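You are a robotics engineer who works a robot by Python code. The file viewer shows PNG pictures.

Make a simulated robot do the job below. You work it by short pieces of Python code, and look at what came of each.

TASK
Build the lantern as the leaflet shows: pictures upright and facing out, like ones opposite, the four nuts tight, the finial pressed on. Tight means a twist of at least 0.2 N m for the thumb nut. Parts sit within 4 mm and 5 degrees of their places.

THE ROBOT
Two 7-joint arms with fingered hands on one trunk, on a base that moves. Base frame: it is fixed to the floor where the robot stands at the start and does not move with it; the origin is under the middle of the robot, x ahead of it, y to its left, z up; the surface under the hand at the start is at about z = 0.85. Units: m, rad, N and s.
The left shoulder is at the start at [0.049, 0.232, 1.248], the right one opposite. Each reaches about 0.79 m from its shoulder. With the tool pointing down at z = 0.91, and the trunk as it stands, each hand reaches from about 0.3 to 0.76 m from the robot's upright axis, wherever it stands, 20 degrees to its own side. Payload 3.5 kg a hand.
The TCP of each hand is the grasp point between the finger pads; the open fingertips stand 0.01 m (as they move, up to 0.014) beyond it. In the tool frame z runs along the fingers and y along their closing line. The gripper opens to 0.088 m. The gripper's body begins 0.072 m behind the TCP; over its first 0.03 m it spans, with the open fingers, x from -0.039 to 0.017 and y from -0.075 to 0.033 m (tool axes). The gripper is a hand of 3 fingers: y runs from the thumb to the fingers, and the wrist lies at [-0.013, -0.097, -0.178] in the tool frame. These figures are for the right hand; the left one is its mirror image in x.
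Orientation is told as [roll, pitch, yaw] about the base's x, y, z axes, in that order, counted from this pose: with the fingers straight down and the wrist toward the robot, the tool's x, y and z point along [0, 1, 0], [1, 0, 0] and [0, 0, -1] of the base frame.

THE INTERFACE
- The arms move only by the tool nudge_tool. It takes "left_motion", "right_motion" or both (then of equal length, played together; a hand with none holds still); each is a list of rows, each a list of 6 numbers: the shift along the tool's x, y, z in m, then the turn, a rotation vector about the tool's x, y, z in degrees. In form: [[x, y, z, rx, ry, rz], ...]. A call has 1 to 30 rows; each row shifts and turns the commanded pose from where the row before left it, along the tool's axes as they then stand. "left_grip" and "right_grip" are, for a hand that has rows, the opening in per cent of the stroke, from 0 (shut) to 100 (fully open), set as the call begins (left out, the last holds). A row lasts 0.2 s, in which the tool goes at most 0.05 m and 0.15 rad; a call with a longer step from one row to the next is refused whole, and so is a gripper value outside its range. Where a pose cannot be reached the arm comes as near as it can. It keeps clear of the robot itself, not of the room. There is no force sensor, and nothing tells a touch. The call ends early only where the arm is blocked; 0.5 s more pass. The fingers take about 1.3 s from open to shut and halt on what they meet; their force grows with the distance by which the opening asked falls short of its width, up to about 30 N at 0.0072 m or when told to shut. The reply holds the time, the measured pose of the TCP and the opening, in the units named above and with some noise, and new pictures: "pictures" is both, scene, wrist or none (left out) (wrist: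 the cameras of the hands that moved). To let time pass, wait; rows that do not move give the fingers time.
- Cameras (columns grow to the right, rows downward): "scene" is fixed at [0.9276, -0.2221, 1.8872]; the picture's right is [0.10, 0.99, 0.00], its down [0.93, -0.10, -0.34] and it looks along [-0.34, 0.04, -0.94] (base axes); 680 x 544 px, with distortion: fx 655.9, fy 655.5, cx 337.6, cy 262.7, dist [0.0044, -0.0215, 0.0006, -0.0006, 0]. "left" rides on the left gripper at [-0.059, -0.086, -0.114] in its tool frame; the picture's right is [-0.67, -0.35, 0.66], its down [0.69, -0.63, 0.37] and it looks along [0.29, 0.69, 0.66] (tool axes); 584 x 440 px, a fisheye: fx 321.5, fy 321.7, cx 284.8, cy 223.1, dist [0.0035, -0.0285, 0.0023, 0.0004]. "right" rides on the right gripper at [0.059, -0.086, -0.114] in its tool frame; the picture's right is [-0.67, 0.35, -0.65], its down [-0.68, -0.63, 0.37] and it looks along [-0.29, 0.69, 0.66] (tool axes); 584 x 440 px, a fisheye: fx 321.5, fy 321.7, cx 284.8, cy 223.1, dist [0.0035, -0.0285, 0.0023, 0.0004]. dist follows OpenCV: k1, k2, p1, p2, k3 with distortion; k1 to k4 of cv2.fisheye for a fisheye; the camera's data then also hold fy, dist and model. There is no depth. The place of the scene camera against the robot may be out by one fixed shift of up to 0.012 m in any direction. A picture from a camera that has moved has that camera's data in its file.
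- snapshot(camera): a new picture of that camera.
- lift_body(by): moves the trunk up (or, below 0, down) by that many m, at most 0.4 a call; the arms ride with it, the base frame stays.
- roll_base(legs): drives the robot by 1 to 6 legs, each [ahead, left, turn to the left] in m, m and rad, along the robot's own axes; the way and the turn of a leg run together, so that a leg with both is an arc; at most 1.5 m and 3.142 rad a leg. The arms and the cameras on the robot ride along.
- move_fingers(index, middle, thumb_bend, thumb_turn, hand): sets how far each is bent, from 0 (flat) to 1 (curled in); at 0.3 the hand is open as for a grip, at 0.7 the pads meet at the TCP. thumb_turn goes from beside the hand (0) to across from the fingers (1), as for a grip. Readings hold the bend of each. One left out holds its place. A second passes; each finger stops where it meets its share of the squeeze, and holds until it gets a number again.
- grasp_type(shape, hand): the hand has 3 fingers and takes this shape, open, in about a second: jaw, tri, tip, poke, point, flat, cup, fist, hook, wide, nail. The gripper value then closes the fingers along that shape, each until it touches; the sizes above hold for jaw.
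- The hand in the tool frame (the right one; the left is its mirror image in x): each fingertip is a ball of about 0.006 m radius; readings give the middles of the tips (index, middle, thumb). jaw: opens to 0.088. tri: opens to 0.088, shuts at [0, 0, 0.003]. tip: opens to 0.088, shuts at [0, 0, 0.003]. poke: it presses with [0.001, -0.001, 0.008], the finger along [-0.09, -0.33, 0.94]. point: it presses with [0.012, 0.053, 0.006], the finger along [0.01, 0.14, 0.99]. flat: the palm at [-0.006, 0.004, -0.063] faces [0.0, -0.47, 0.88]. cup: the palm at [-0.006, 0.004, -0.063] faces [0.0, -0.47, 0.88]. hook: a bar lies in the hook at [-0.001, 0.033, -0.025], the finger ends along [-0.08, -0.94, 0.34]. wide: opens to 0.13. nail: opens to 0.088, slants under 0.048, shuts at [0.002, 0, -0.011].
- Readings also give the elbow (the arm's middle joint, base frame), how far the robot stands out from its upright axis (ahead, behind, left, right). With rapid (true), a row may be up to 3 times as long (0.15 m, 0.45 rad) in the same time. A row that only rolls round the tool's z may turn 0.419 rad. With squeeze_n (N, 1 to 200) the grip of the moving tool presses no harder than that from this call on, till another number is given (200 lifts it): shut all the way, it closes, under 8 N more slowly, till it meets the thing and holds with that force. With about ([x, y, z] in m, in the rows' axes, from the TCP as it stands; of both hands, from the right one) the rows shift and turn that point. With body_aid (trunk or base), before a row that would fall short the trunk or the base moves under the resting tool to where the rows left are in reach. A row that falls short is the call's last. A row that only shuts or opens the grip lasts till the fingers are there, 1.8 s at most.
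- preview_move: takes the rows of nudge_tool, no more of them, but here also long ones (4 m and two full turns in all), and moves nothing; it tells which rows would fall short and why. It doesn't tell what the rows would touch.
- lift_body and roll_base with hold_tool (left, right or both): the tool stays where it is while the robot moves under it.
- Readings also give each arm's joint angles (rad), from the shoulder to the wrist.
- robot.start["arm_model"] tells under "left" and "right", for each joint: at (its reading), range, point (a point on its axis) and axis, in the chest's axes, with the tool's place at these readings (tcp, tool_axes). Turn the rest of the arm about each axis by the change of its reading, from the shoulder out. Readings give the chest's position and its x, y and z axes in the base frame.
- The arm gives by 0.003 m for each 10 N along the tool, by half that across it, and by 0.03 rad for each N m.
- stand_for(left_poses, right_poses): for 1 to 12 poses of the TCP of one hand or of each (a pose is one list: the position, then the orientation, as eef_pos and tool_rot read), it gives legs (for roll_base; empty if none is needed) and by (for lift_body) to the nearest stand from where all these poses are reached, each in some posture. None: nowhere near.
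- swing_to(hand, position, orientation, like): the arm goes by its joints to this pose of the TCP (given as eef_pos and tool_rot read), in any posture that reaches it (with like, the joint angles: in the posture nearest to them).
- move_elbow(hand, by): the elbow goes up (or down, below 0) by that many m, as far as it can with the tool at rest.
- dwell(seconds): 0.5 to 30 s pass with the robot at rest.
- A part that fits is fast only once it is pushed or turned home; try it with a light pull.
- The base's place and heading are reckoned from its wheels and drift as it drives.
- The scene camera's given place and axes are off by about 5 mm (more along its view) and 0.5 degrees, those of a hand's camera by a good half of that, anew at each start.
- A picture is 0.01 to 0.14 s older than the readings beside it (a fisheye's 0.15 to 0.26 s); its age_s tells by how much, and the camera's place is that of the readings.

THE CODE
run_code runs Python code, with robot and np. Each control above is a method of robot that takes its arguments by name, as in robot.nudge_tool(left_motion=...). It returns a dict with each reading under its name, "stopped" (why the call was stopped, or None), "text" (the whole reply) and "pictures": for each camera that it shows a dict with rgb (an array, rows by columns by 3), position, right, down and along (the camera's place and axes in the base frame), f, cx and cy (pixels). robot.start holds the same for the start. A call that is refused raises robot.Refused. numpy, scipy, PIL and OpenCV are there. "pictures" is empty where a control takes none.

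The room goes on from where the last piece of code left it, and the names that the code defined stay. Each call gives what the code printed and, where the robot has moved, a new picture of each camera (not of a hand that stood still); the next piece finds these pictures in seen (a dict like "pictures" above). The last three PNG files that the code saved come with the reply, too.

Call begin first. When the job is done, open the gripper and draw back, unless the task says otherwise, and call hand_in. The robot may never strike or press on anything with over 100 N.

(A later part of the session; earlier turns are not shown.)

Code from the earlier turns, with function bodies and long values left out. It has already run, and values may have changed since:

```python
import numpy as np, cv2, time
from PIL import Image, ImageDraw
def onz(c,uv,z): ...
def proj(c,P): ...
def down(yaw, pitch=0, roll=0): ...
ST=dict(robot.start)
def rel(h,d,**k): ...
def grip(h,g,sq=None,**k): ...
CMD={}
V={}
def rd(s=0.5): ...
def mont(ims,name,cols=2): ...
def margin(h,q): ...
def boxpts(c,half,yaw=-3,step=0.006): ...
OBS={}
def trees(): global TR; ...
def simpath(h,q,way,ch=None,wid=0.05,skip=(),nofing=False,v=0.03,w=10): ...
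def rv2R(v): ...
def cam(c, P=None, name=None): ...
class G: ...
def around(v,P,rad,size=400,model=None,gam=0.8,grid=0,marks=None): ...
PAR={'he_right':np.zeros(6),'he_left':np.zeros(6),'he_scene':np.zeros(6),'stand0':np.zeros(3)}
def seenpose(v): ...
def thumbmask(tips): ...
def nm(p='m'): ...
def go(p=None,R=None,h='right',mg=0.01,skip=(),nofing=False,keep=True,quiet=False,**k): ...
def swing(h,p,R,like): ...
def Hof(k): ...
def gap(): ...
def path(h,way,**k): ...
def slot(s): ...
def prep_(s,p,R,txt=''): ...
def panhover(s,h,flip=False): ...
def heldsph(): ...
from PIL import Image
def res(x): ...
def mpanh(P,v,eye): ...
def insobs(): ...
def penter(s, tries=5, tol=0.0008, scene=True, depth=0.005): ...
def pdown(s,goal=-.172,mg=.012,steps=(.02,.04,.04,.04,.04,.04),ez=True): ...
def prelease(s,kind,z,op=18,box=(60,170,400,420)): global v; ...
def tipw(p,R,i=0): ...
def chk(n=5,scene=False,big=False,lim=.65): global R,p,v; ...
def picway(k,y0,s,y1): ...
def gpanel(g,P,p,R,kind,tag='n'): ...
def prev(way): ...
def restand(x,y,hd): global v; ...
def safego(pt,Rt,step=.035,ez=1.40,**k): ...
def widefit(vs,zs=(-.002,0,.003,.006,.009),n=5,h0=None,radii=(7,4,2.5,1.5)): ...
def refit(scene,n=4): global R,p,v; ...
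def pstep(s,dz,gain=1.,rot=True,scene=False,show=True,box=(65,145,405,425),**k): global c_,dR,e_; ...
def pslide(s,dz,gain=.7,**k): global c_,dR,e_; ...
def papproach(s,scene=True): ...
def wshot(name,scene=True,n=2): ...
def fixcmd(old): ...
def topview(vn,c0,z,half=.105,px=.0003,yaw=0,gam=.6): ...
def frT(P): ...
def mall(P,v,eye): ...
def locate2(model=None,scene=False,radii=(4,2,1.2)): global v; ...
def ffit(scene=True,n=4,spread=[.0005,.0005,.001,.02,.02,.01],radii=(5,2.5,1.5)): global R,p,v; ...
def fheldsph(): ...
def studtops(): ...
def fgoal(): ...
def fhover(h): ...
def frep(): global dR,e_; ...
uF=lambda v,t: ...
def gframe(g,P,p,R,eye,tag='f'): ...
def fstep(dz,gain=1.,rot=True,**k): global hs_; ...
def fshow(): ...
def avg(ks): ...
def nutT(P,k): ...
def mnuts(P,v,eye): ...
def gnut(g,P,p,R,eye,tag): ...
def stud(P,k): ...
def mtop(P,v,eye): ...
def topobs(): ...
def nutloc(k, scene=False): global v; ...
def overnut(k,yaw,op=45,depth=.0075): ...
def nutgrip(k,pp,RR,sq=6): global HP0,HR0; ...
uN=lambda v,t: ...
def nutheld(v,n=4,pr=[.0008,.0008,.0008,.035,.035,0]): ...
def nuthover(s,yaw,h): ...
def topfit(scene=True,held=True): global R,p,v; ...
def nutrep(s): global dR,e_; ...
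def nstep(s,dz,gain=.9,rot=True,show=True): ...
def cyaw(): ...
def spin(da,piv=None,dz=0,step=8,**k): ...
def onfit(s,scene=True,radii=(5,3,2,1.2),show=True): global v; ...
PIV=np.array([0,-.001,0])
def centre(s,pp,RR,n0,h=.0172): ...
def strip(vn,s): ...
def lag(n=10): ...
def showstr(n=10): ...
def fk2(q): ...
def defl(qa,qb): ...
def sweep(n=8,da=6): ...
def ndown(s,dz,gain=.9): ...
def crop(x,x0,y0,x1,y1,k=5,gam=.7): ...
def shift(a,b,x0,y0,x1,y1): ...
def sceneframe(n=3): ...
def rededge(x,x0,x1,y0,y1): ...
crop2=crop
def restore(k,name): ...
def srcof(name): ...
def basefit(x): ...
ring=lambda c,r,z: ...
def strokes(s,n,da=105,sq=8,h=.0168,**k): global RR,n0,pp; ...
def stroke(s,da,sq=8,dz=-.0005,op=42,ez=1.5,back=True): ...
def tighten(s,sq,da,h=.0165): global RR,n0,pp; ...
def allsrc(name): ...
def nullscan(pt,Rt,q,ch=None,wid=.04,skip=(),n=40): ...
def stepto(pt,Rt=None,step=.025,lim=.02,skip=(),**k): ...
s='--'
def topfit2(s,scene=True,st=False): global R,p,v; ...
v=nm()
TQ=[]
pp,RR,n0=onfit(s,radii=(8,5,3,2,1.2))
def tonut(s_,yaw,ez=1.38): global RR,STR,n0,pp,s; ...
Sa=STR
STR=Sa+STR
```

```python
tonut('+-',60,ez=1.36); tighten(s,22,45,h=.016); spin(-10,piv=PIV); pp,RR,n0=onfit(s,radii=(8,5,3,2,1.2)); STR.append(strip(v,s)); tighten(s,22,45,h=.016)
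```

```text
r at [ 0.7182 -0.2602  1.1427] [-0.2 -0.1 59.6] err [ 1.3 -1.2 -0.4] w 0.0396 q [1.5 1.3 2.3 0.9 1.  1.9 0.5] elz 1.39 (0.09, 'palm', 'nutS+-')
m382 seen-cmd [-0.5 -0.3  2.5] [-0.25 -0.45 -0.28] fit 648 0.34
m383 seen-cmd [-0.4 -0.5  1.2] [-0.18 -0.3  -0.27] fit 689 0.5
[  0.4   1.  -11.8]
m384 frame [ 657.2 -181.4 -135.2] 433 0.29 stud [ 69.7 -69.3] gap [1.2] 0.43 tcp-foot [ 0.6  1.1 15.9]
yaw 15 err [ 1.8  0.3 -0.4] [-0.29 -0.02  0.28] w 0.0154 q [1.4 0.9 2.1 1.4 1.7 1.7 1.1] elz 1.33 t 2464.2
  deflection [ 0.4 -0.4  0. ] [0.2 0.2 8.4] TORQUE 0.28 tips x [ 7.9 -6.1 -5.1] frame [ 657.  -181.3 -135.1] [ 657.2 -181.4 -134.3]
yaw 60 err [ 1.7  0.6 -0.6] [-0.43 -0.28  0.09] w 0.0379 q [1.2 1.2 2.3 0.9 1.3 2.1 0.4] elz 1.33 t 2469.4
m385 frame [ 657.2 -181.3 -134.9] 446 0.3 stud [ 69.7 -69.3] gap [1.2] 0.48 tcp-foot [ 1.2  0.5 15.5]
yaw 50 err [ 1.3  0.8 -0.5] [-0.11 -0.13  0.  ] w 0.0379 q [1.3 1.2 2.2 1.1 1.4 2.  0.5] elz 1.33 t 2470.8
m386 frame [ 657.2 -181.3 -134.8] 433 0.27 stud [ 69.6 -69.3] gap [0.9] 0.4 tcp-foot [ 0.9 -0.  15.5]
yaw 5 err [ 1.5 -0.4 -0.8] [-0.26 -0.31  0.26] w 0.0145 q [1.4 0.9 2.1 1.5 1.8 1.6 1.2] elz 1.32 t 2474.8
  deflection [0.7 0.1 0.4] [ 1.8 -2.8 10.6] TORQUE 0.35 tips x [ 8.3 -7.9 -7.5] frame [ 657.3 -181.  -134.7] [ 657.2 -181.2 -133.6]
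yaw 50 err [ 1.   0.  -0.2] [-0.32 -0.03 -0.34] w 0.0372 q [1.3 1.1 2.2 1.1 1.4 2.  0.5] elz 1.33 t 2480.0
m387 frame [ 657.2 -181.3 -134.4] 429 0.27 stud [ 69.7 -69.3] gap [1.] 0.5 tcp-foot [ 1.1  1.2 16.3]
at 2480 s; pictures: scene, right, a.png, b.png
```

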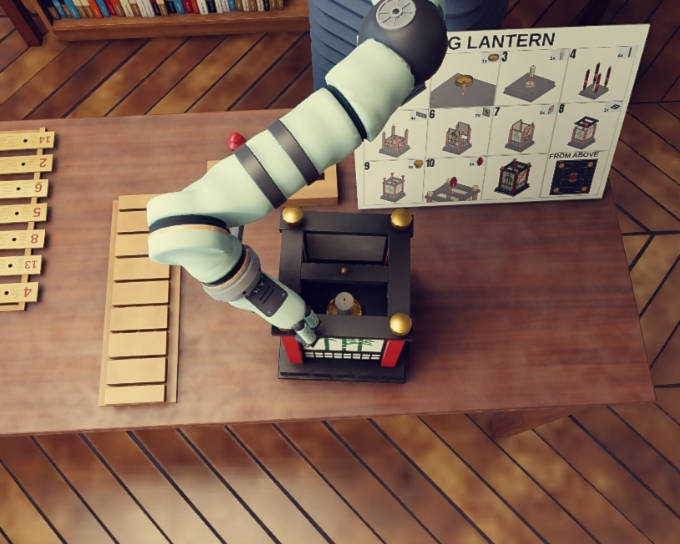

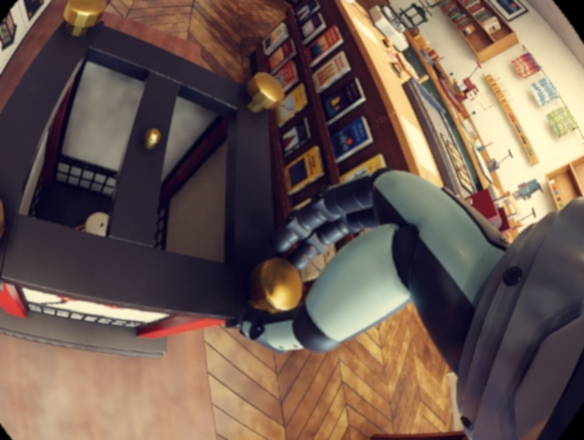

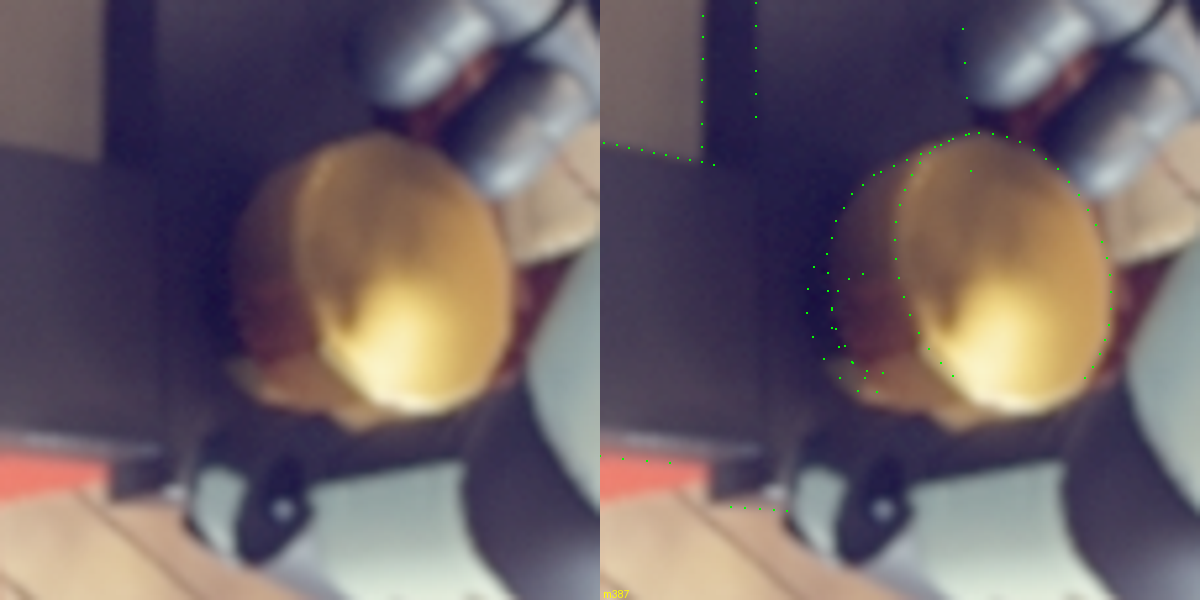

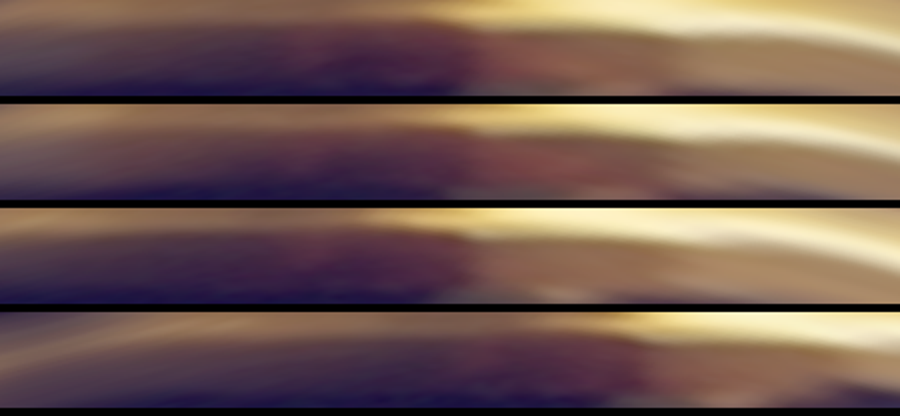

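```python
PAR['st--'][:2]=[-.0704,-.0702]
tonut('--',120,ez=1.40); tighten(s,22,45,h=.0158)
if TQ[-1]<.3:
    spin(-10,piv=PIV); pp,RR,n0=onfit(s,radii=(8,5,3,2,1.2)); STR.append(strip(v,s)); tighten(s,22,45,h=.0158)
```

```text
r at [ 0.5808 -0.2396  1.143 ] [ -0.1   0.1 120. ] err [2.8 1.8 0.3] w 0.039 q [ 2.3  1.5  2.3  1.3 -0.1  1.8 -0.2] elz 1.48 (0.088, 'palm', 'nutS--')
m388 seen-cmd [1.2 0.4 0.1] [-0.03 -0.03 -0.08] fit 394 0.45
m389 seen-cmd [0.8 0.6 0.2] [-0.03 -0.1   0.06] fit 390 0.46
[ -0.1   0.7 -13. ]
m390 frame [ 657.3 -181.2 -135.5] 285 0.39 stud [-70.2 -70.4] gap [1.1] 0.46 tcp-foot [-0.7  0.9 16.2]
yaw 75 err [-0.2  2.7  0.7] [-0.08  0.14  0.5 ] w 0.0145 q [2.3 1.4 2.1 1.6 0.6 1.4 0.1] elz 1.49 t 2496.0
  deflection [-1.  -0.7  0.4] [ 0.   1.  12.6] TORQUE 0.42 tips x [ 7.5 -7.5 -8.4] frame [ 658.5 -181.5 -135.3] [ 657.2 -181.5 -135.5]
yaw 120 err [ 3.   1.7 -0.7] [-0.36 -0.07 -0.09] w 0.0372 q [ 2.3  1.5  2.4  1.3 -0.1  1.7 -0.2] elz 1.46 t 2501.2
m391 frame [ 657.2 -181.3 -134.7] 295 0.4 stud [-70.3 -70.4] gap [1.4] 0.5 tcp-foot [-0.9 -0.  16.4]
at 2502 s; pictures: scene, right, a.png, b.png
```

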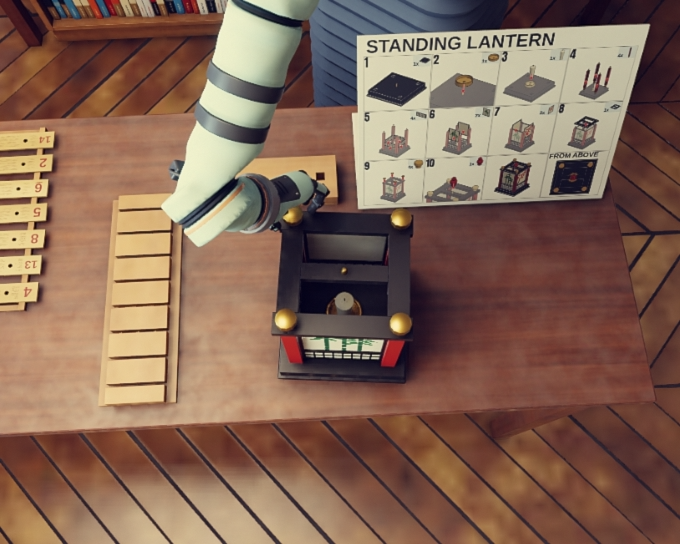

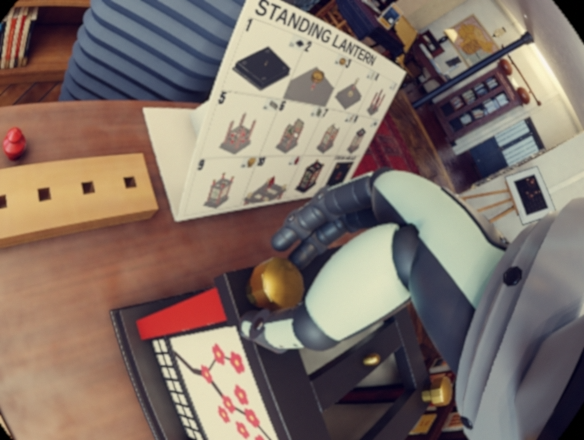

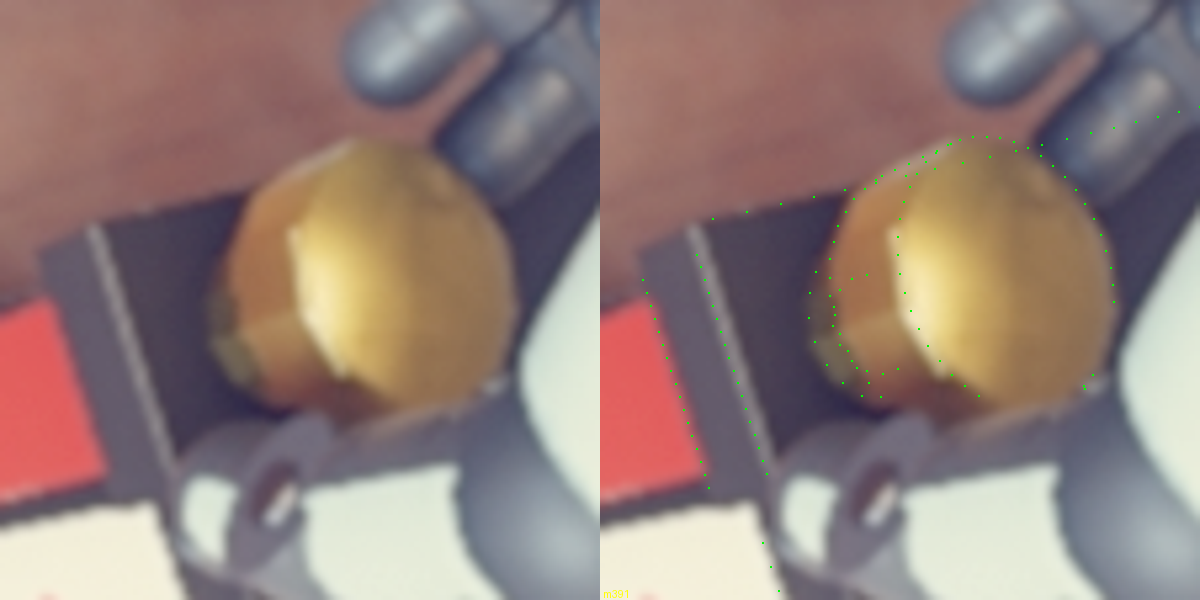

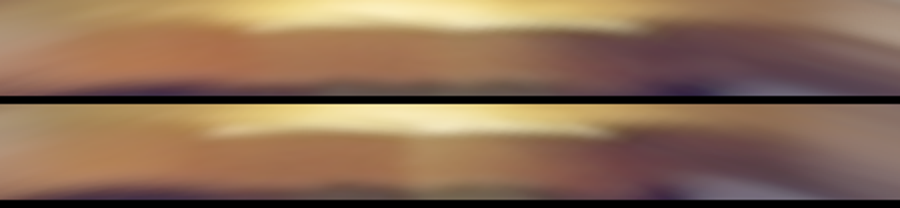

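```python
rel('right',(0,0,.045),v=.008); topobs()
pp,RR=locate2(mtop,scene=True,radii=(6,3,1.5))
F0=onz(cam(v+'s'),(237,143),.866); print(F0)
ims=[around(x,F0,.035,size=400,gam=.7) for x in (v+'s',v,'m362','m376','m264')]
ims.append(crop2(v+'s',420,160,500,210,6,1.0).resize((400,250)))
mont(ims,'a.png',cols=3)
q0=np.array(ST['right_joint angles'])
for yw in (60,30,0,-30,-60,-90,90,120,150,180):
    o=nullscan(np.r_[F0[:2],.868],down(yw),q0,n=30)
    if o: b=max(o,key=lambda x:margin('right',x[2]).min()); print(yw,b,margin('right',b[2]).min().round(2))
    else: print(yw,None)
```

```text
r at [ 0.5795 -0.2404  1.1486] [  0.1   0.3 119.8] err [ 2.7  0.8 -1. ] [-0.3 -0.  -0.2] w 0.0372 t 2503.3
m392 seen-cmd [ 1.1 -0.3  0.1] [-0.22 -0.06 -0.18] fit 396 0.4
[ 0.325  -0.3367  0.866 ]
60 ((0.05, 'palm', 'rack'), np.float64(1.304), array([ 2.62,  2.29,  1.63,  1.49,  0.99,  1.26, -0.51])) 0.28
30 ((0.051, 'palm', 'rack'), np.float64(1.307), array([ 2.49,  2.31,  1.77,  1.65,  1.37,  1.28, -0.46])) 0.26
0 ((0.053, 'palm', 'rack'), np.float64(1.303), array([ 2.56,  2.31,  1.72,  1.82,  1.79,  1.38, -0.41])) 0.26
-30 ((0.056, 'palm', 'rack'), np.float64(1.302), array([ 2.6 ,  2.3 ,  1.79,  1.95,  2.24,  1.4 , -0.29])) 0.27
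-60 ((0.059, 'palm', 'rack'), np.float64(1.311), array([ 2.28,  2.35,  2.32,  2.04,  2.69,  1.34, -0.31])) 0.17
-90 None
90 ((0.05, 'palm', 'rack'), np.float64(1.311), array([ 2.56,  2.27,  1.81,  1.39,  0.52,  1.13, -0.5 ])) 0.3
120 ((0.051, 'palm', 'rack'), np.float64(1.317), array([ 2.59,  2.24,  1.92,  1.37,  0.05,  1.02, -0.47])) 0.33
150 ((0.053, 'palm', 'rack'), np.float64(1.325), array([ 2.56,  2.21,  2.1 ,  1.44, -0.5 ,  0.9 , -0.35])) 0.36
180 ((0.053, 'palm', 'rack'), np.float64(1.33), array([ 2.57,  2.19,  2.2 ,  1.58, -1.12,  0.83, -0.16])) 0.37
at 2504 s; pictures: scene, right, a.png
```

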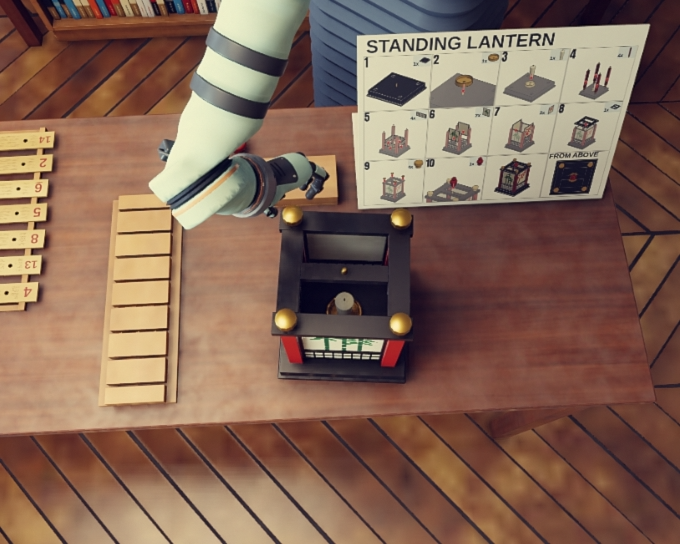

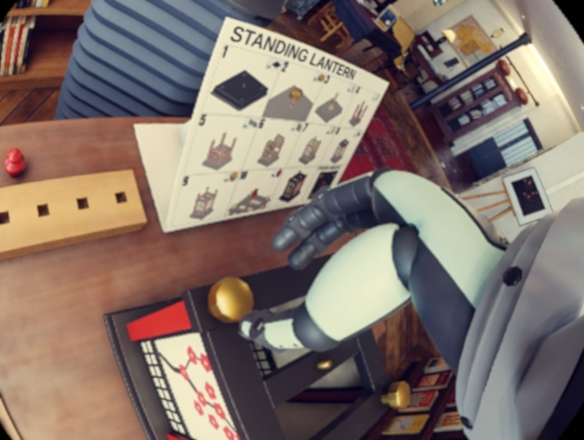

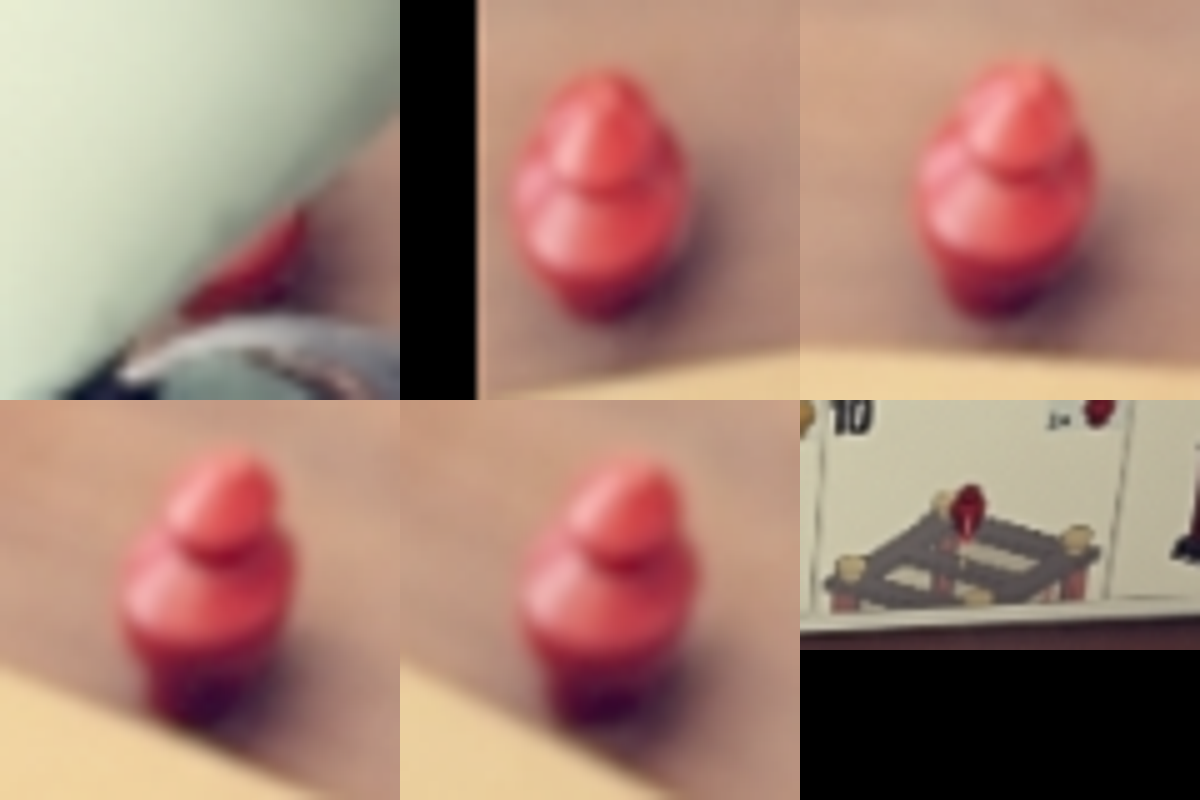

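```python
OBS['fin']=boxpts(np.array([.323,-.338,.878]),(.016,.016,.028),0,.006); trees()
safego(np.array([.48,-.31,1.12]),down(120),step=.06,ez=1.30)
safego(np.array([.37,-.35,1.0]),down(120),step=.05,ez=1.25)
FV=[]
for pt,yw in [((.36,-.36,.95),120),((.335,-.32,.945),150),((.33,-.37,.945),80)]:
    safego(np.array(pt),down(yw),step=.05,ez=1.2); v=nm(); wshot(v,scene=False,n=3); FV.append(v); PAR['v_'+v]=np.zeros(6)
mont([around(x,[.323,-.338,.875],.04,size=500,gam=.7) for x in FV],'a.png',cols=3)
```

```text
r at [ 0.4815 -0.3098  1.1197] [ -0.1   0.2 119.8] err [ 1.5  0.2 -0.3] w 0.0372 q [ 2.5  1.5  1.9  1.5  0.   1.7 -0.6] elz 1.49 (0.107, 'palm', 'nutS--')
r at [ 0.3708 -0.3495  1.0012] [  0.1   0.2 119.8] err [0.8 0.5 1.2] w 0.0372 q [ 2.4  1.8  1.9  1.6  0.2  1.3 -0.7] elz 1.42 (0.159, 'palm', 'fin')
r at [ 0.3613 -0.3588  0.9503] [  0.1   0.2 119.8] err [1.3 1.2 0.3] w 0.0372 q [ 2.4  2.   2.   1.5  0.1  1.2 -0.6] elz 1.38 (0.106, 'palm', 'fin')
r at [ 0.3357 -0.3178  0.944 ] [  0.    0.2 149.8] err [ 0.7  2.2 -1. ] w 0.0372 q [ 2.5  1.9  2.   1.7 -0.2  0.9 -0.5] elz 1.4 (0.098, 'palm', 'fin')
r at [ 0.3309 -0.3691  0.9448] [-0.2  0.2 79.7] err [ 0.9  0.9 -0.2] w 0.0372 q [ 2.3  2.1  1.9  1.5  0.6  1.4 -0.6] elz 1.37 (0.099, 'palm', 'fin')
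at 2521 s; pictures: scene, right, a.png
```

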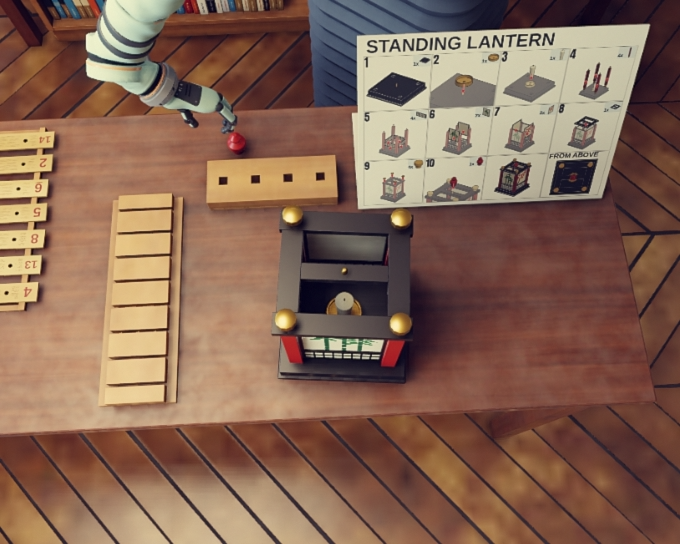

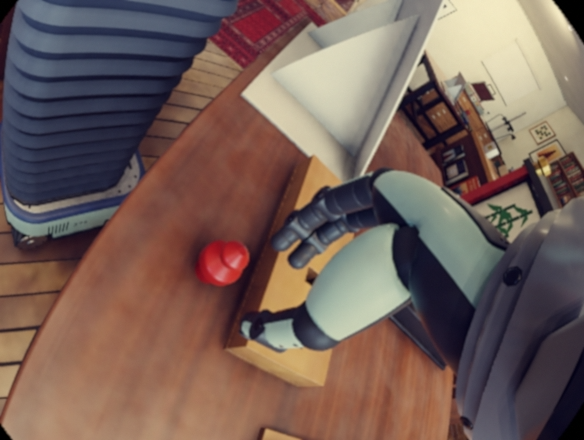

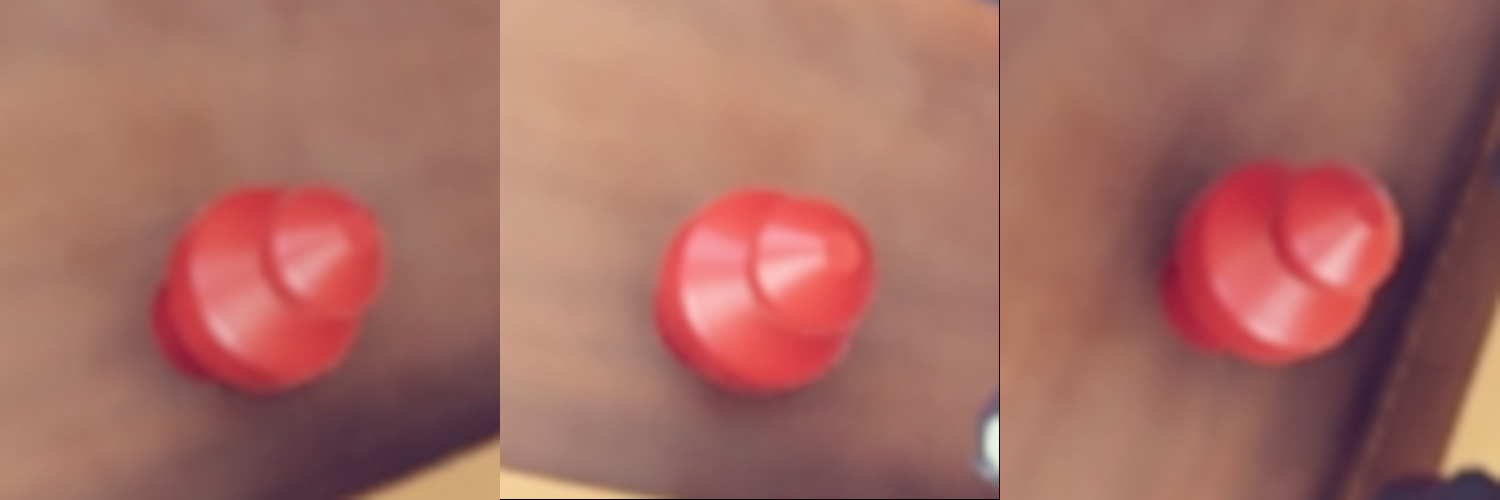

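```python
from scipy.optimize import least_squares
def redness(x,box):
    I=V[x]['rgb'][box[1]:box[3],box[0]:box[2]].astype(float); return (I[...,0]-I[...,1])/(I[...,0]+I[...,1]+30)
def lathe_sil(c_,o,Rf,prof,box,off=(0,0),k=6):
    W,H=box[2]-box[0],box[3]-box[1]; M=np.zeros((H*k,W*k),np.uint8); a=np.linspace(0,2*np.pi,32,endpoint=False)
    U=[(proj(c_,o+np.c_[r*np.cos(a),r*np.sin(a),0*a+z]@Rf.T)+off-box[:2]+.5)*k-.5 for r,z in prof]
    for i in range(len(U)-1): cv2.fillConvexPoly(M,cv2.convexHull(np.round(np.r_[U[i],U[i+1]]*16).astype(np.int32)),255,cv2.LINE_8,4)
    return cv2.GaussianBlur(cv2.resize(M.astype(np.float32)/255,(W,H),interpolation=cv2.INTER_AREA),(0,0),.9)
def prof_(x): r0,z1,r2,z2,z3,r4,z4,r5,z5,r6,z6=x; return np.array([(r0,0),(r0,z1),(r2,z2),(r2,z3),(r4,z4),(r5,z5),(r6,z6)])*1e-3
views=FV+['m362','m376','m264','m392','m346','m362s']; D=[]
for x in views:
    c_=cam(x); u=proj(c_,np.array([.323,-.338,.873])); rr=int(c_['f']*.04/np.linalg.norm(c_['position']-[.323,-.338,.873]))+2; box=np.array([u[0]-rr,u[1]-rr,u[0]+rr,u[1]+rr]).astype(int).clip(0)
    A=redness(x,box); lo=np.median(A); hi=np.percentile(A,90); D.append((c_,box,np.clip((A-lo-.2*(hi-lo))/(.6*(hi-lo)),0,1)))
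x0=np.r_[323,-338,10,10,15.5,18,24,7,33,9.5,37,3,50,np.zeros(2*len(views))]
def res(x):
    o=np.r_[x[:2]*1e-3,.8505]; pf=prof_(x[2:13]); out=[(lathe_sil(c_,o,np.eye(3),pf,box,x[13+2*i:15+2*i])-T).ravel() for i,(c_,box,T) in enumerate(D)]
    return np.r_[np.concatenate(out),x[13:]*1.0,(x[2:13]-x0[2:13])*.1]
def jac(x): return np.array([(res(x+d)-res(x-d))/.5 for d in np.eye(len(x))*.25]).T
r_=least_squares(res,x0,jac,max_nfev=25); X=r_.x; print(X.round(1),r_.cost)
def drawfin(x,o,Rf,pf,rad=.04,size=400,off=(0,0)):
    c_=cam(x); u=proj(c_,o+Rf@[0,0,.024]); rr=int(c_['f']*rad/np.linalg.norm(c_['position']-o)); x0_,y0_=max(0,int(u[0])-rr),max(0,int(u[1])-rr); k=size/(2*rr)
    im=crop2(x,x0_,y0_,x0_+2*rr,y0_+2*rr,1,.7).resize((size,size),Image.BICUBIC); d_=ImageDraw.Draw(im); a=np.linspace(0,2*np.pi,28,endpoint=False)
    for r,z in pf:
        for w in (proj(c_,o+np.c_[r*np.cos(a),r*np.sin(a),0*a+z]@Rf.T)+off-[x0_,y0_]+.5)*k: d_.ellipse([w[0]-1,w[1]-1,w[0]+1,w[1]+1],fill='lime')
    return im
FO=np.r_[X[:2]*1e-3,.8505]; PF=prof_(X[2:13])
mont([drawfin(x,FO,np.eye(3),PF,off=X[13+2*i:15+2*i],size=450,rad=.033) for i,x in enumerate(views[:6])],'a.png',cols=3)
```

```text
[ 328.2 -336.5   10.6    8.2   16.5   17.3   26.5    7.    33.    10.7   42.4    2.7   50.    -0.5    0.8    0.8    0.7   -0.2   -1.1   -0.6   -0.2
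    0.7   -0.2    0.4   -0.1    0.2   -0.4   -0.6   -0.5   -0.2   -1.1] 692.0112981903064
at 2521 s; pictures: a.png
```

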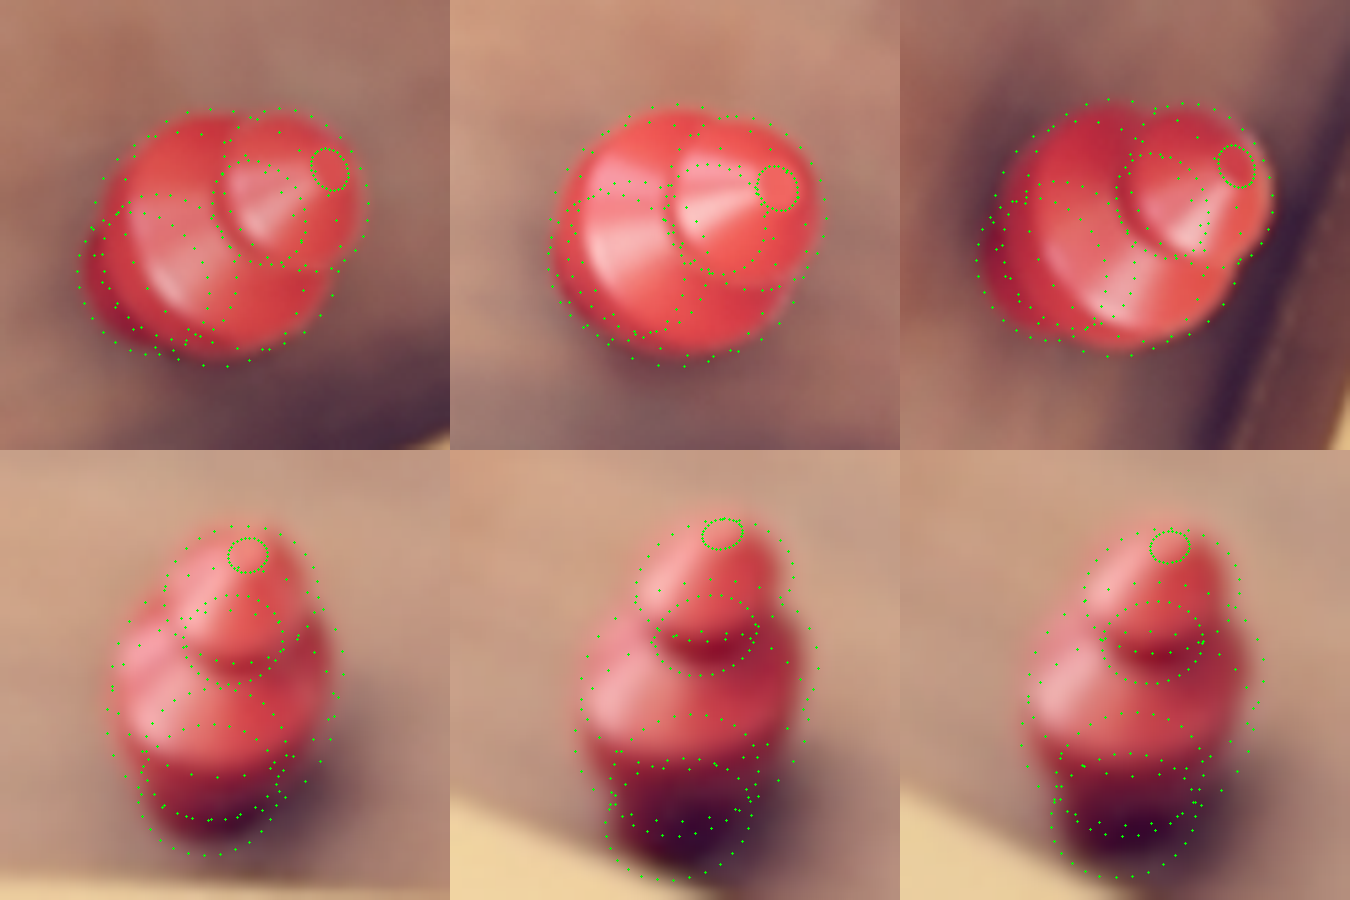

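```python
OBS['fin']=boxpts(FO+[0,0,.025],(.016,.016,.026),0,.006); trees()
Rt=rv2R(np.radians([35,0,0]))@down(124); pt=np.array([.325,-.385,.925])
o=simpath('right',np.array(ST['right_joint angles']),[(np.array([.325,-.385,.95]),down(124)),(pt+[0,0,.02],Rt),(pt,Rt)],wid=.04); print(o)
if o and o['cl'][0]>.015 and o['mm']>.05:
    safego(np.array([.325,-.385,.95]),down(124),step=.05,ez=1.1); safego(pt+[0,0,.02],Rt,ez=1.1); go(pt,Rt)
    v=nm(); wshot(v,scene=False,n=4); FV.append(v); PAR['v_'+v]=np.zeros(6); print(cam(v)['position'])
    mont([drawfin(v,FO,np.eye(3),pf_,size=700,rad=.035) for pf_ in([],PF)],'a.png',cols=2)
```

```text
None
at 2521 s; pictures: none, as the robot has not moved
```

```python
q0=np.array(ST['right_joint angles']); C_=[]
for az in (30,45,60,75,90,110,130):   # direction in which the camera looks
  for tl in (25,35):
    u=np.array([np.cos(np.radians(az)),np.sin(np.radians(az)),0]); Rt=rv2R(np.cross(u,[0,0,1])*np.radians(tl))@down(az-34.5); pt=FO-u*.05+[0,0,.075]
    o=simpath('right',q0,[(pt+[0,0,.025],down(az-34.5)),(pt+[0,0,.02],Rt),(pt,Rt)],wid=.04); cp=pt+Rt@[.059,-.086,-.114]-FO-[0,0,.025]
    print(az,tl,'elev',np.degrees(np.arctan2(cp[2],np.hypot(*cp[:2]))).round(),o and (o['mm'],o['cl'],o['ez'],o['qend']))
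```

```text
30 25 elev 40.0 (0.03, (0.026, 'fing', 'fin'), 1.3, array([ 2.15,  2.53,  1.97,  1.66,  1.17,  1.94, -0.39]))
30 35 elev 35.0 None
45 25 elev 40.0 (0.04, (0.027, 'fing', 'fin'), 1.3, array([ 2.17,  2.52,  1.95,  1.47,  0.98,  1.91, -0.33]))
45 35 elev 35.0 None
60 25 elev 40.0 (0.04, (0.028, 'fing', 'fin'), 1.29, array([ 2.21,  2.52,  1.94,  1.28,  0.77,  1.91, -0.27]))
60 35 elev 35.0 None
75 25 elev 40.0 (0.04, (0.028, 'fing', 'fin'), 1.28, array([ 2.27,  2.53,  1.93,  1.08,  0.55,  1.95, -0.24]))
75 35 elev 35.0 None
90 25 elev 40.0 (0.03, (0.027, 'fing', 'fin'), 1.27, array([ 2.35,  2.54,  1.91,  0.89,  0.3 ,  2.02, -0.24]))
90 35 elev 35.0 None
110 25 elev 40.0 (0.03, (0.026, 'fing', 'fin'), 1.25, array([ 2.6 ,  2.54,  1.61,  0.66,  0.09,  2.21, -0.4 ]))
110 35 elev 35.0 None
130 25 elev 40.0 (0.03, (0.027, 'fing', 'fin'), 1.24, array([ 2.7 ,  2.54,  1.73,  0.53, -0.32,  2.26, -0.47]))
130 35 elev 35.0 None
at 2521 s; pictures: none, as the robot has not moved
```

```python
PF=PF-np.c_[np.r_[.0008,.0008,.0008,.0008,0,.0008,0],np.zeros(7)]
def finfit(x,o,Rf,mask=True,pr=(1.5,1.5,.01),grow=.0007,tilt=0):
    c_=cam(x); u=proj(c_,o+Rf@[0,0,.024]); rr=int(c_['f']*.038/np.linalg.norm(c_['position']-o))+2; box=np.array([u[0]-rr,u[1]-rr,u[0]+rr,u[1]+rr]).astype(int).clip(0)
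    A=redness(x,box); hi=np.percentile(A,92); lo=.16; T=np.clip((A-lo-.2*(hi-lo))/(.6*(hi-lo)),0,1); Wt=np.ones_like(T)
    if mask:
        M=np.zeros(V[x]['rgb'].shape[:2],np.uint8)
        for pl in thumbmask(V[x]['tips']): cv2.fillPoly(M,[np.round(np.array(pl)).astype(np.int32)],1)
        Wt=1.-M[box[1]:box[3],box[0]:box[2]]
    pf=PF+[grow,0]; n=5 if tilt else 3; prr=np.r_[pr,tilt,tilt][:n]
    def pose(y): return (o+y[:3]*1e-3,Rf) if not tilt else (o+y[:3]*1e-3+(np.eye(3)-rv2R(np.radians([y[3],y[4],0])))@Rf@[0,0,.022],rv2R(np.radians([y[3],y[4],0]))@Rf)
    f=lambda y: np.r_[((lathe_sil(c_,*pose(y),pf,box)-T)*Wt).ravel(),y/prr]
    r=least_squares(f,np.zeros(n),lambda y:np.array([(f(y+d)-f(y-d))/.4 for d in np.eye(n)*.2]).T,max_nfev=20); print(x,'fit',r.x.round(1),round(r.cost,1)); return pose(r.x)
safego(FO+[0,0,.085],down(100),step=.04,ez=1.2,grip=58)
v=nm(); wshot(v,scene=True,n=2); PAR['v_'+v]=np.zeros(6); o1,_=finfit(v,FO,np.eye(3)); pp,RR=seenpose(v); print(((pp-CMD['right'][0])*1000).round(1),o1)
go(CMD['right'][0]+(o1+[0,0,.055]-pp),v=.005,skip=('fin',))
v=nm(); wshot(v,scene=True,n=2); PAR['v_'+v]=np.zeros(6); o1,_=finfit(v,o1,np.eye(3)); pp,RR=seenpose(v); print(((pp-o1)*1000).round(1),o1,ST['right_fingertips'])
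mont([drawfin(v,o1,np.eye(3),pf_,size=600,rad=.045) for pf_ in([],PF)],'a.png',cols=2)
```

```text
r at [ 0.3301 -0.3341  0.9348] [-0.1  0.3 99.9] err [ 1.9  2.4 -0.7] w 0.0503 q [ 2.4  2.   1.9  1.6  0.4  1.2 -0.6] elz 1.37 (0.092, 'palm', 'fin')
m396 fit [1.1 1.6 0. ] 144.8
[ 2.2  1.2 -0.2] [ 0.3294 -0.3349  0.8505]
r at [ 0.3303 -0.3348  0.9034] [-0.1  0.2 99.9] err [ 3.2  1.3 -2.3] w 0.0503 q [ 2.4  2.1  1.9  1.5  0.4  1.1 -0.5] elz 1.35 (0.086, 'palm', 'rack')
m397 fit [-0.8  1.1  0. ] 98.0
[ 1.4  1.1 54.6] [ 0.3286 -0.3338  0.8505] [[0.007, 0.0314, 0.0027], [-0.0066, 0.0316, 0.0045], [-0.0002, -0.0328, 0.0024]]
at 2526 s; pictures: scene, right, a.png
```

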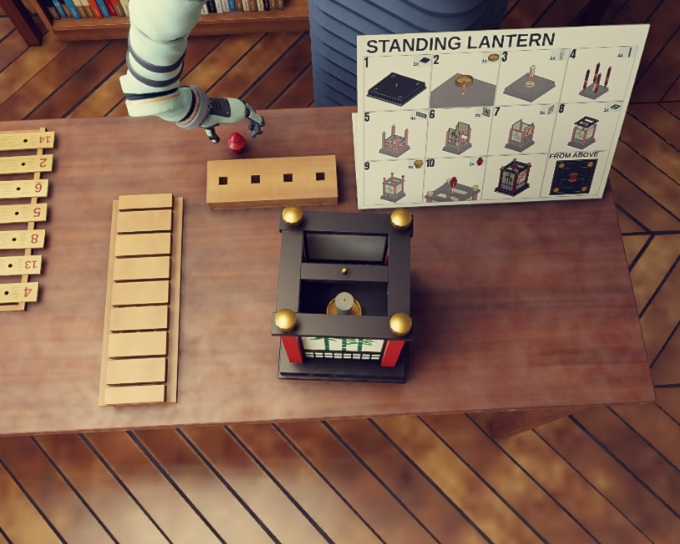

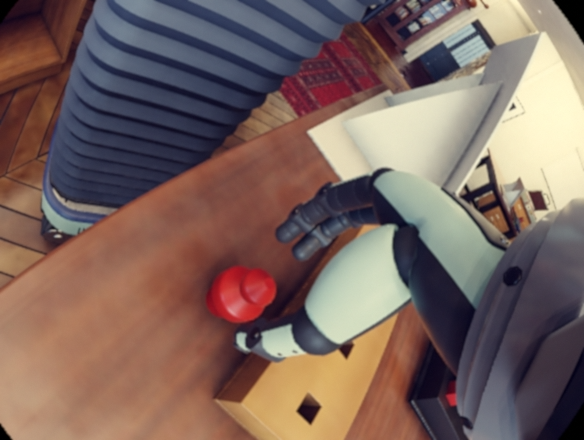

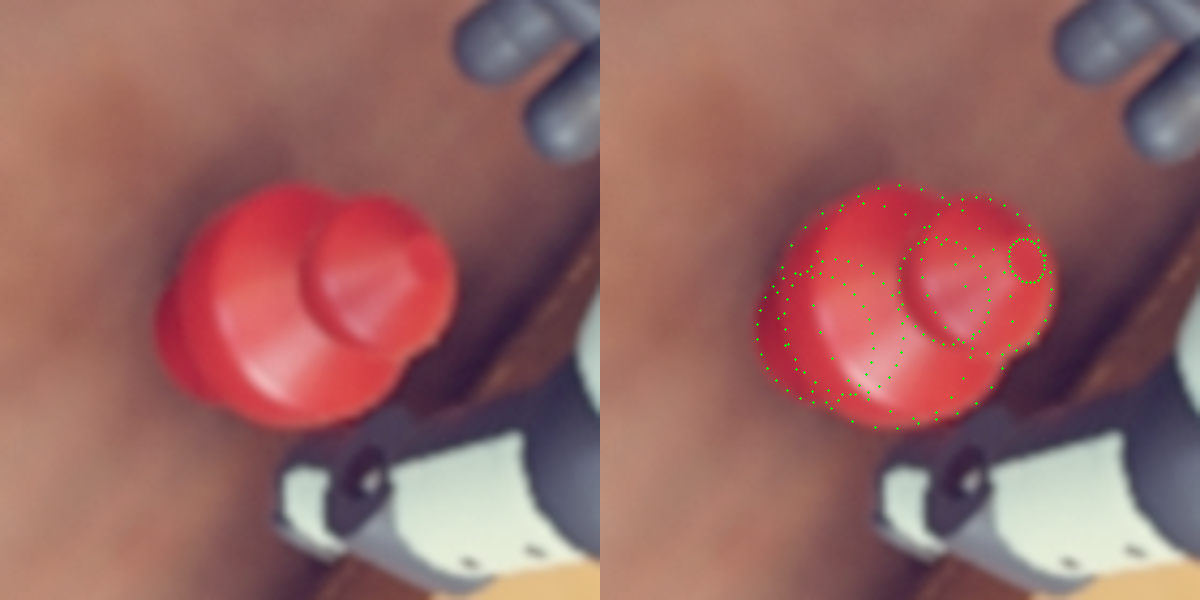

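```python
tgf=lambda o:o+[0,0,.025]-CMD['right'][1]@PIV
go(CMD['right'][0]+(tgf(o1)+[0,0,.008]-pp),v=.004,skip=('fin',),mg=.005)
v=nm(); wshot(v,scene=False,n=2); PAR['v_'+v]=np.zeros(6); o1,_=finfit(v,o1,np.eye(3)); pp,RR=seenpose(v); print(((pp-o1)*1000).round(1))
go(CMD['right'][0]+(tgf(o1)-pp),v=.003,skip=('fin',),mg=.005)
v=nm(); wshot(v,scene=True,n=2); PAR['v_'+v]=np.zeros(6); o1,_=finfit(v,o1,np.eye(3)); pp,RR=seenpose(v); print(((pp-o1)*1000).round(1),o1,[((pp+RR@t_-o1)*1000).round(1) for t_ in np.array(ST['right_fingertips'])])
mont([drawfin(v,o1,np.eye(3),pf_,size=600,rad=.045) for pf_ in([],PF)]+[around(v+'s',o1+[0,0,.025],.05,size=600)],'a.png',cols=3)
```

```text
r at [ 0.329  -0.3356  0.8843] [ 0.1  0.2 99.9] err [3.5 0.7 0.2] w 0.0503 q [ 2.5  2.2  1.9  1.4  0.4  1.1 -0.5] elz 1.33 (0.066, 'palm', 'rack')
m398 fit [-2.  -2.5 -0. ] 42.6
[ 0.   1.4 33. ]
r at [ 0.3259 -0.3352  0.8747] [ 0.1  0.3 99.9] err [ 0.5  1.5 -1.4] w 0.0503 q [ 2.5  2.2  1.9  1.4  0.4  1.1 -0.5] elz 1.32 (0.059, 'palm', 'rack')
m399 fit [ 0.6 -0.3 -0. ] 45.4
[-0.8  0.9 25. ] [ 0.3271 -0.3365  0.8505] [array([-13.1,  30.5,  22. ]), array([ 0.2, 33.1, 20.2]), array([  5.2, -31.4,  22.8])]
at 2529 s; pictures: scene, right, a.png
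```

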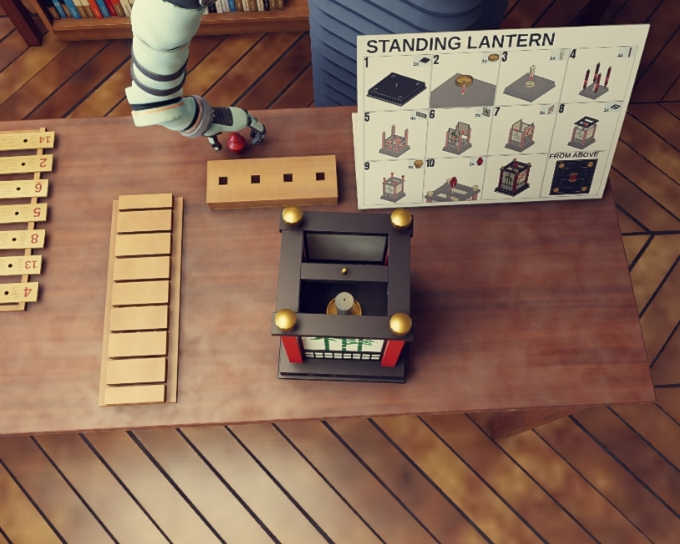

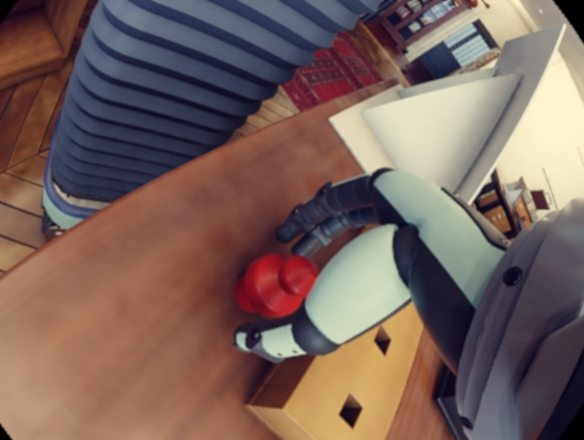

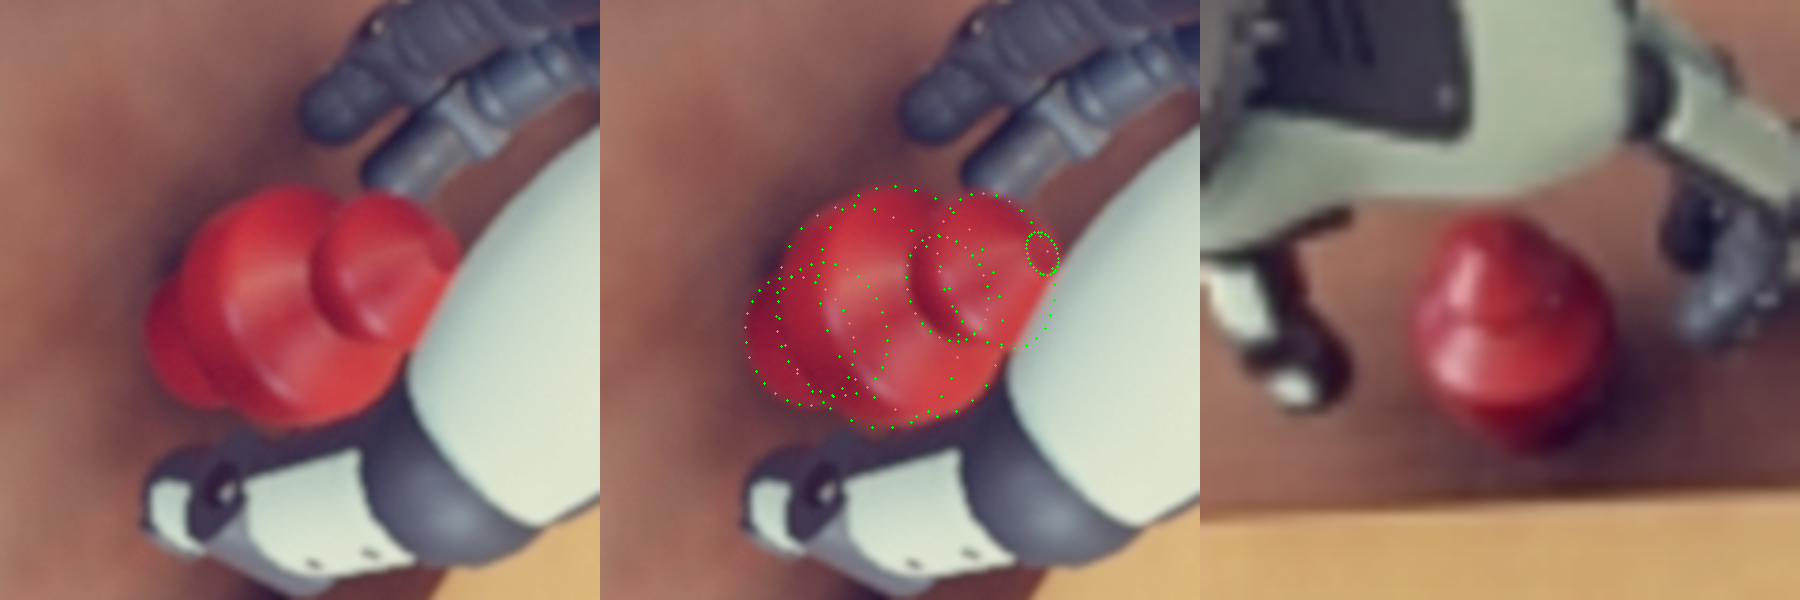

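```python
rel('right',(.0005,0,0),v=.002,quiet=True); pp=pp+[.0005,0,0]
grip('right',0,sq=6); rd(1); print(ST['right_grip_width'],ST['right_fingertips'])
FH=[RR.T@(o1-pp),RR.T.copy()]; print((FH[0]*1000).round(1))
del OBS['fin']; trees()
rel('right',(0,0,.02),v=.004,quiet=True); print(ST['right_grip_width'],ST['right_fingertips'])
v=nm(); wshot(v,scene=True,n=2); PAR['v_'+v]=np.zeros(6); pp,RR=seenpose(v)
o2,R2=finfit(v,pp+RR@FH[0],RR@FH[1],pr=(.5,.5,.5),tilt=.5)
mont([drawfin(v,o2,R2,pf_,size=600,rad=.045) for pf_ in([],PF)]+[drawfin(v+'s',o2,R2,PF,size=600,rad=.045)],'a.png',cols=3)
```

```text
r at [ 0.3264 -0.3352  0.8745] [ 0.1  0.3 99.9] err [ 0.5  1.5 -1.6] [-0.3  0.  -0.1] w 0.0257 t 2530.7
0.024 [[0.0078, 0.0172, 0.0043], [-0.007, 0.0165, 0.0042], [0.0002, -0.0217, 0.0031]]
[-0.1 -0.7 25. ]
0.0244 [[0.0064, 0.0173, 0.0034], [-0.007, 0.0165, 0.0042], [0.0002, -0.0217, 0.0031]]
m400 fit [ 0.2 -1.4 -0.9 -0.2  0.6] 39.5
at 2534 s; pictures: scene, right, a.png
```

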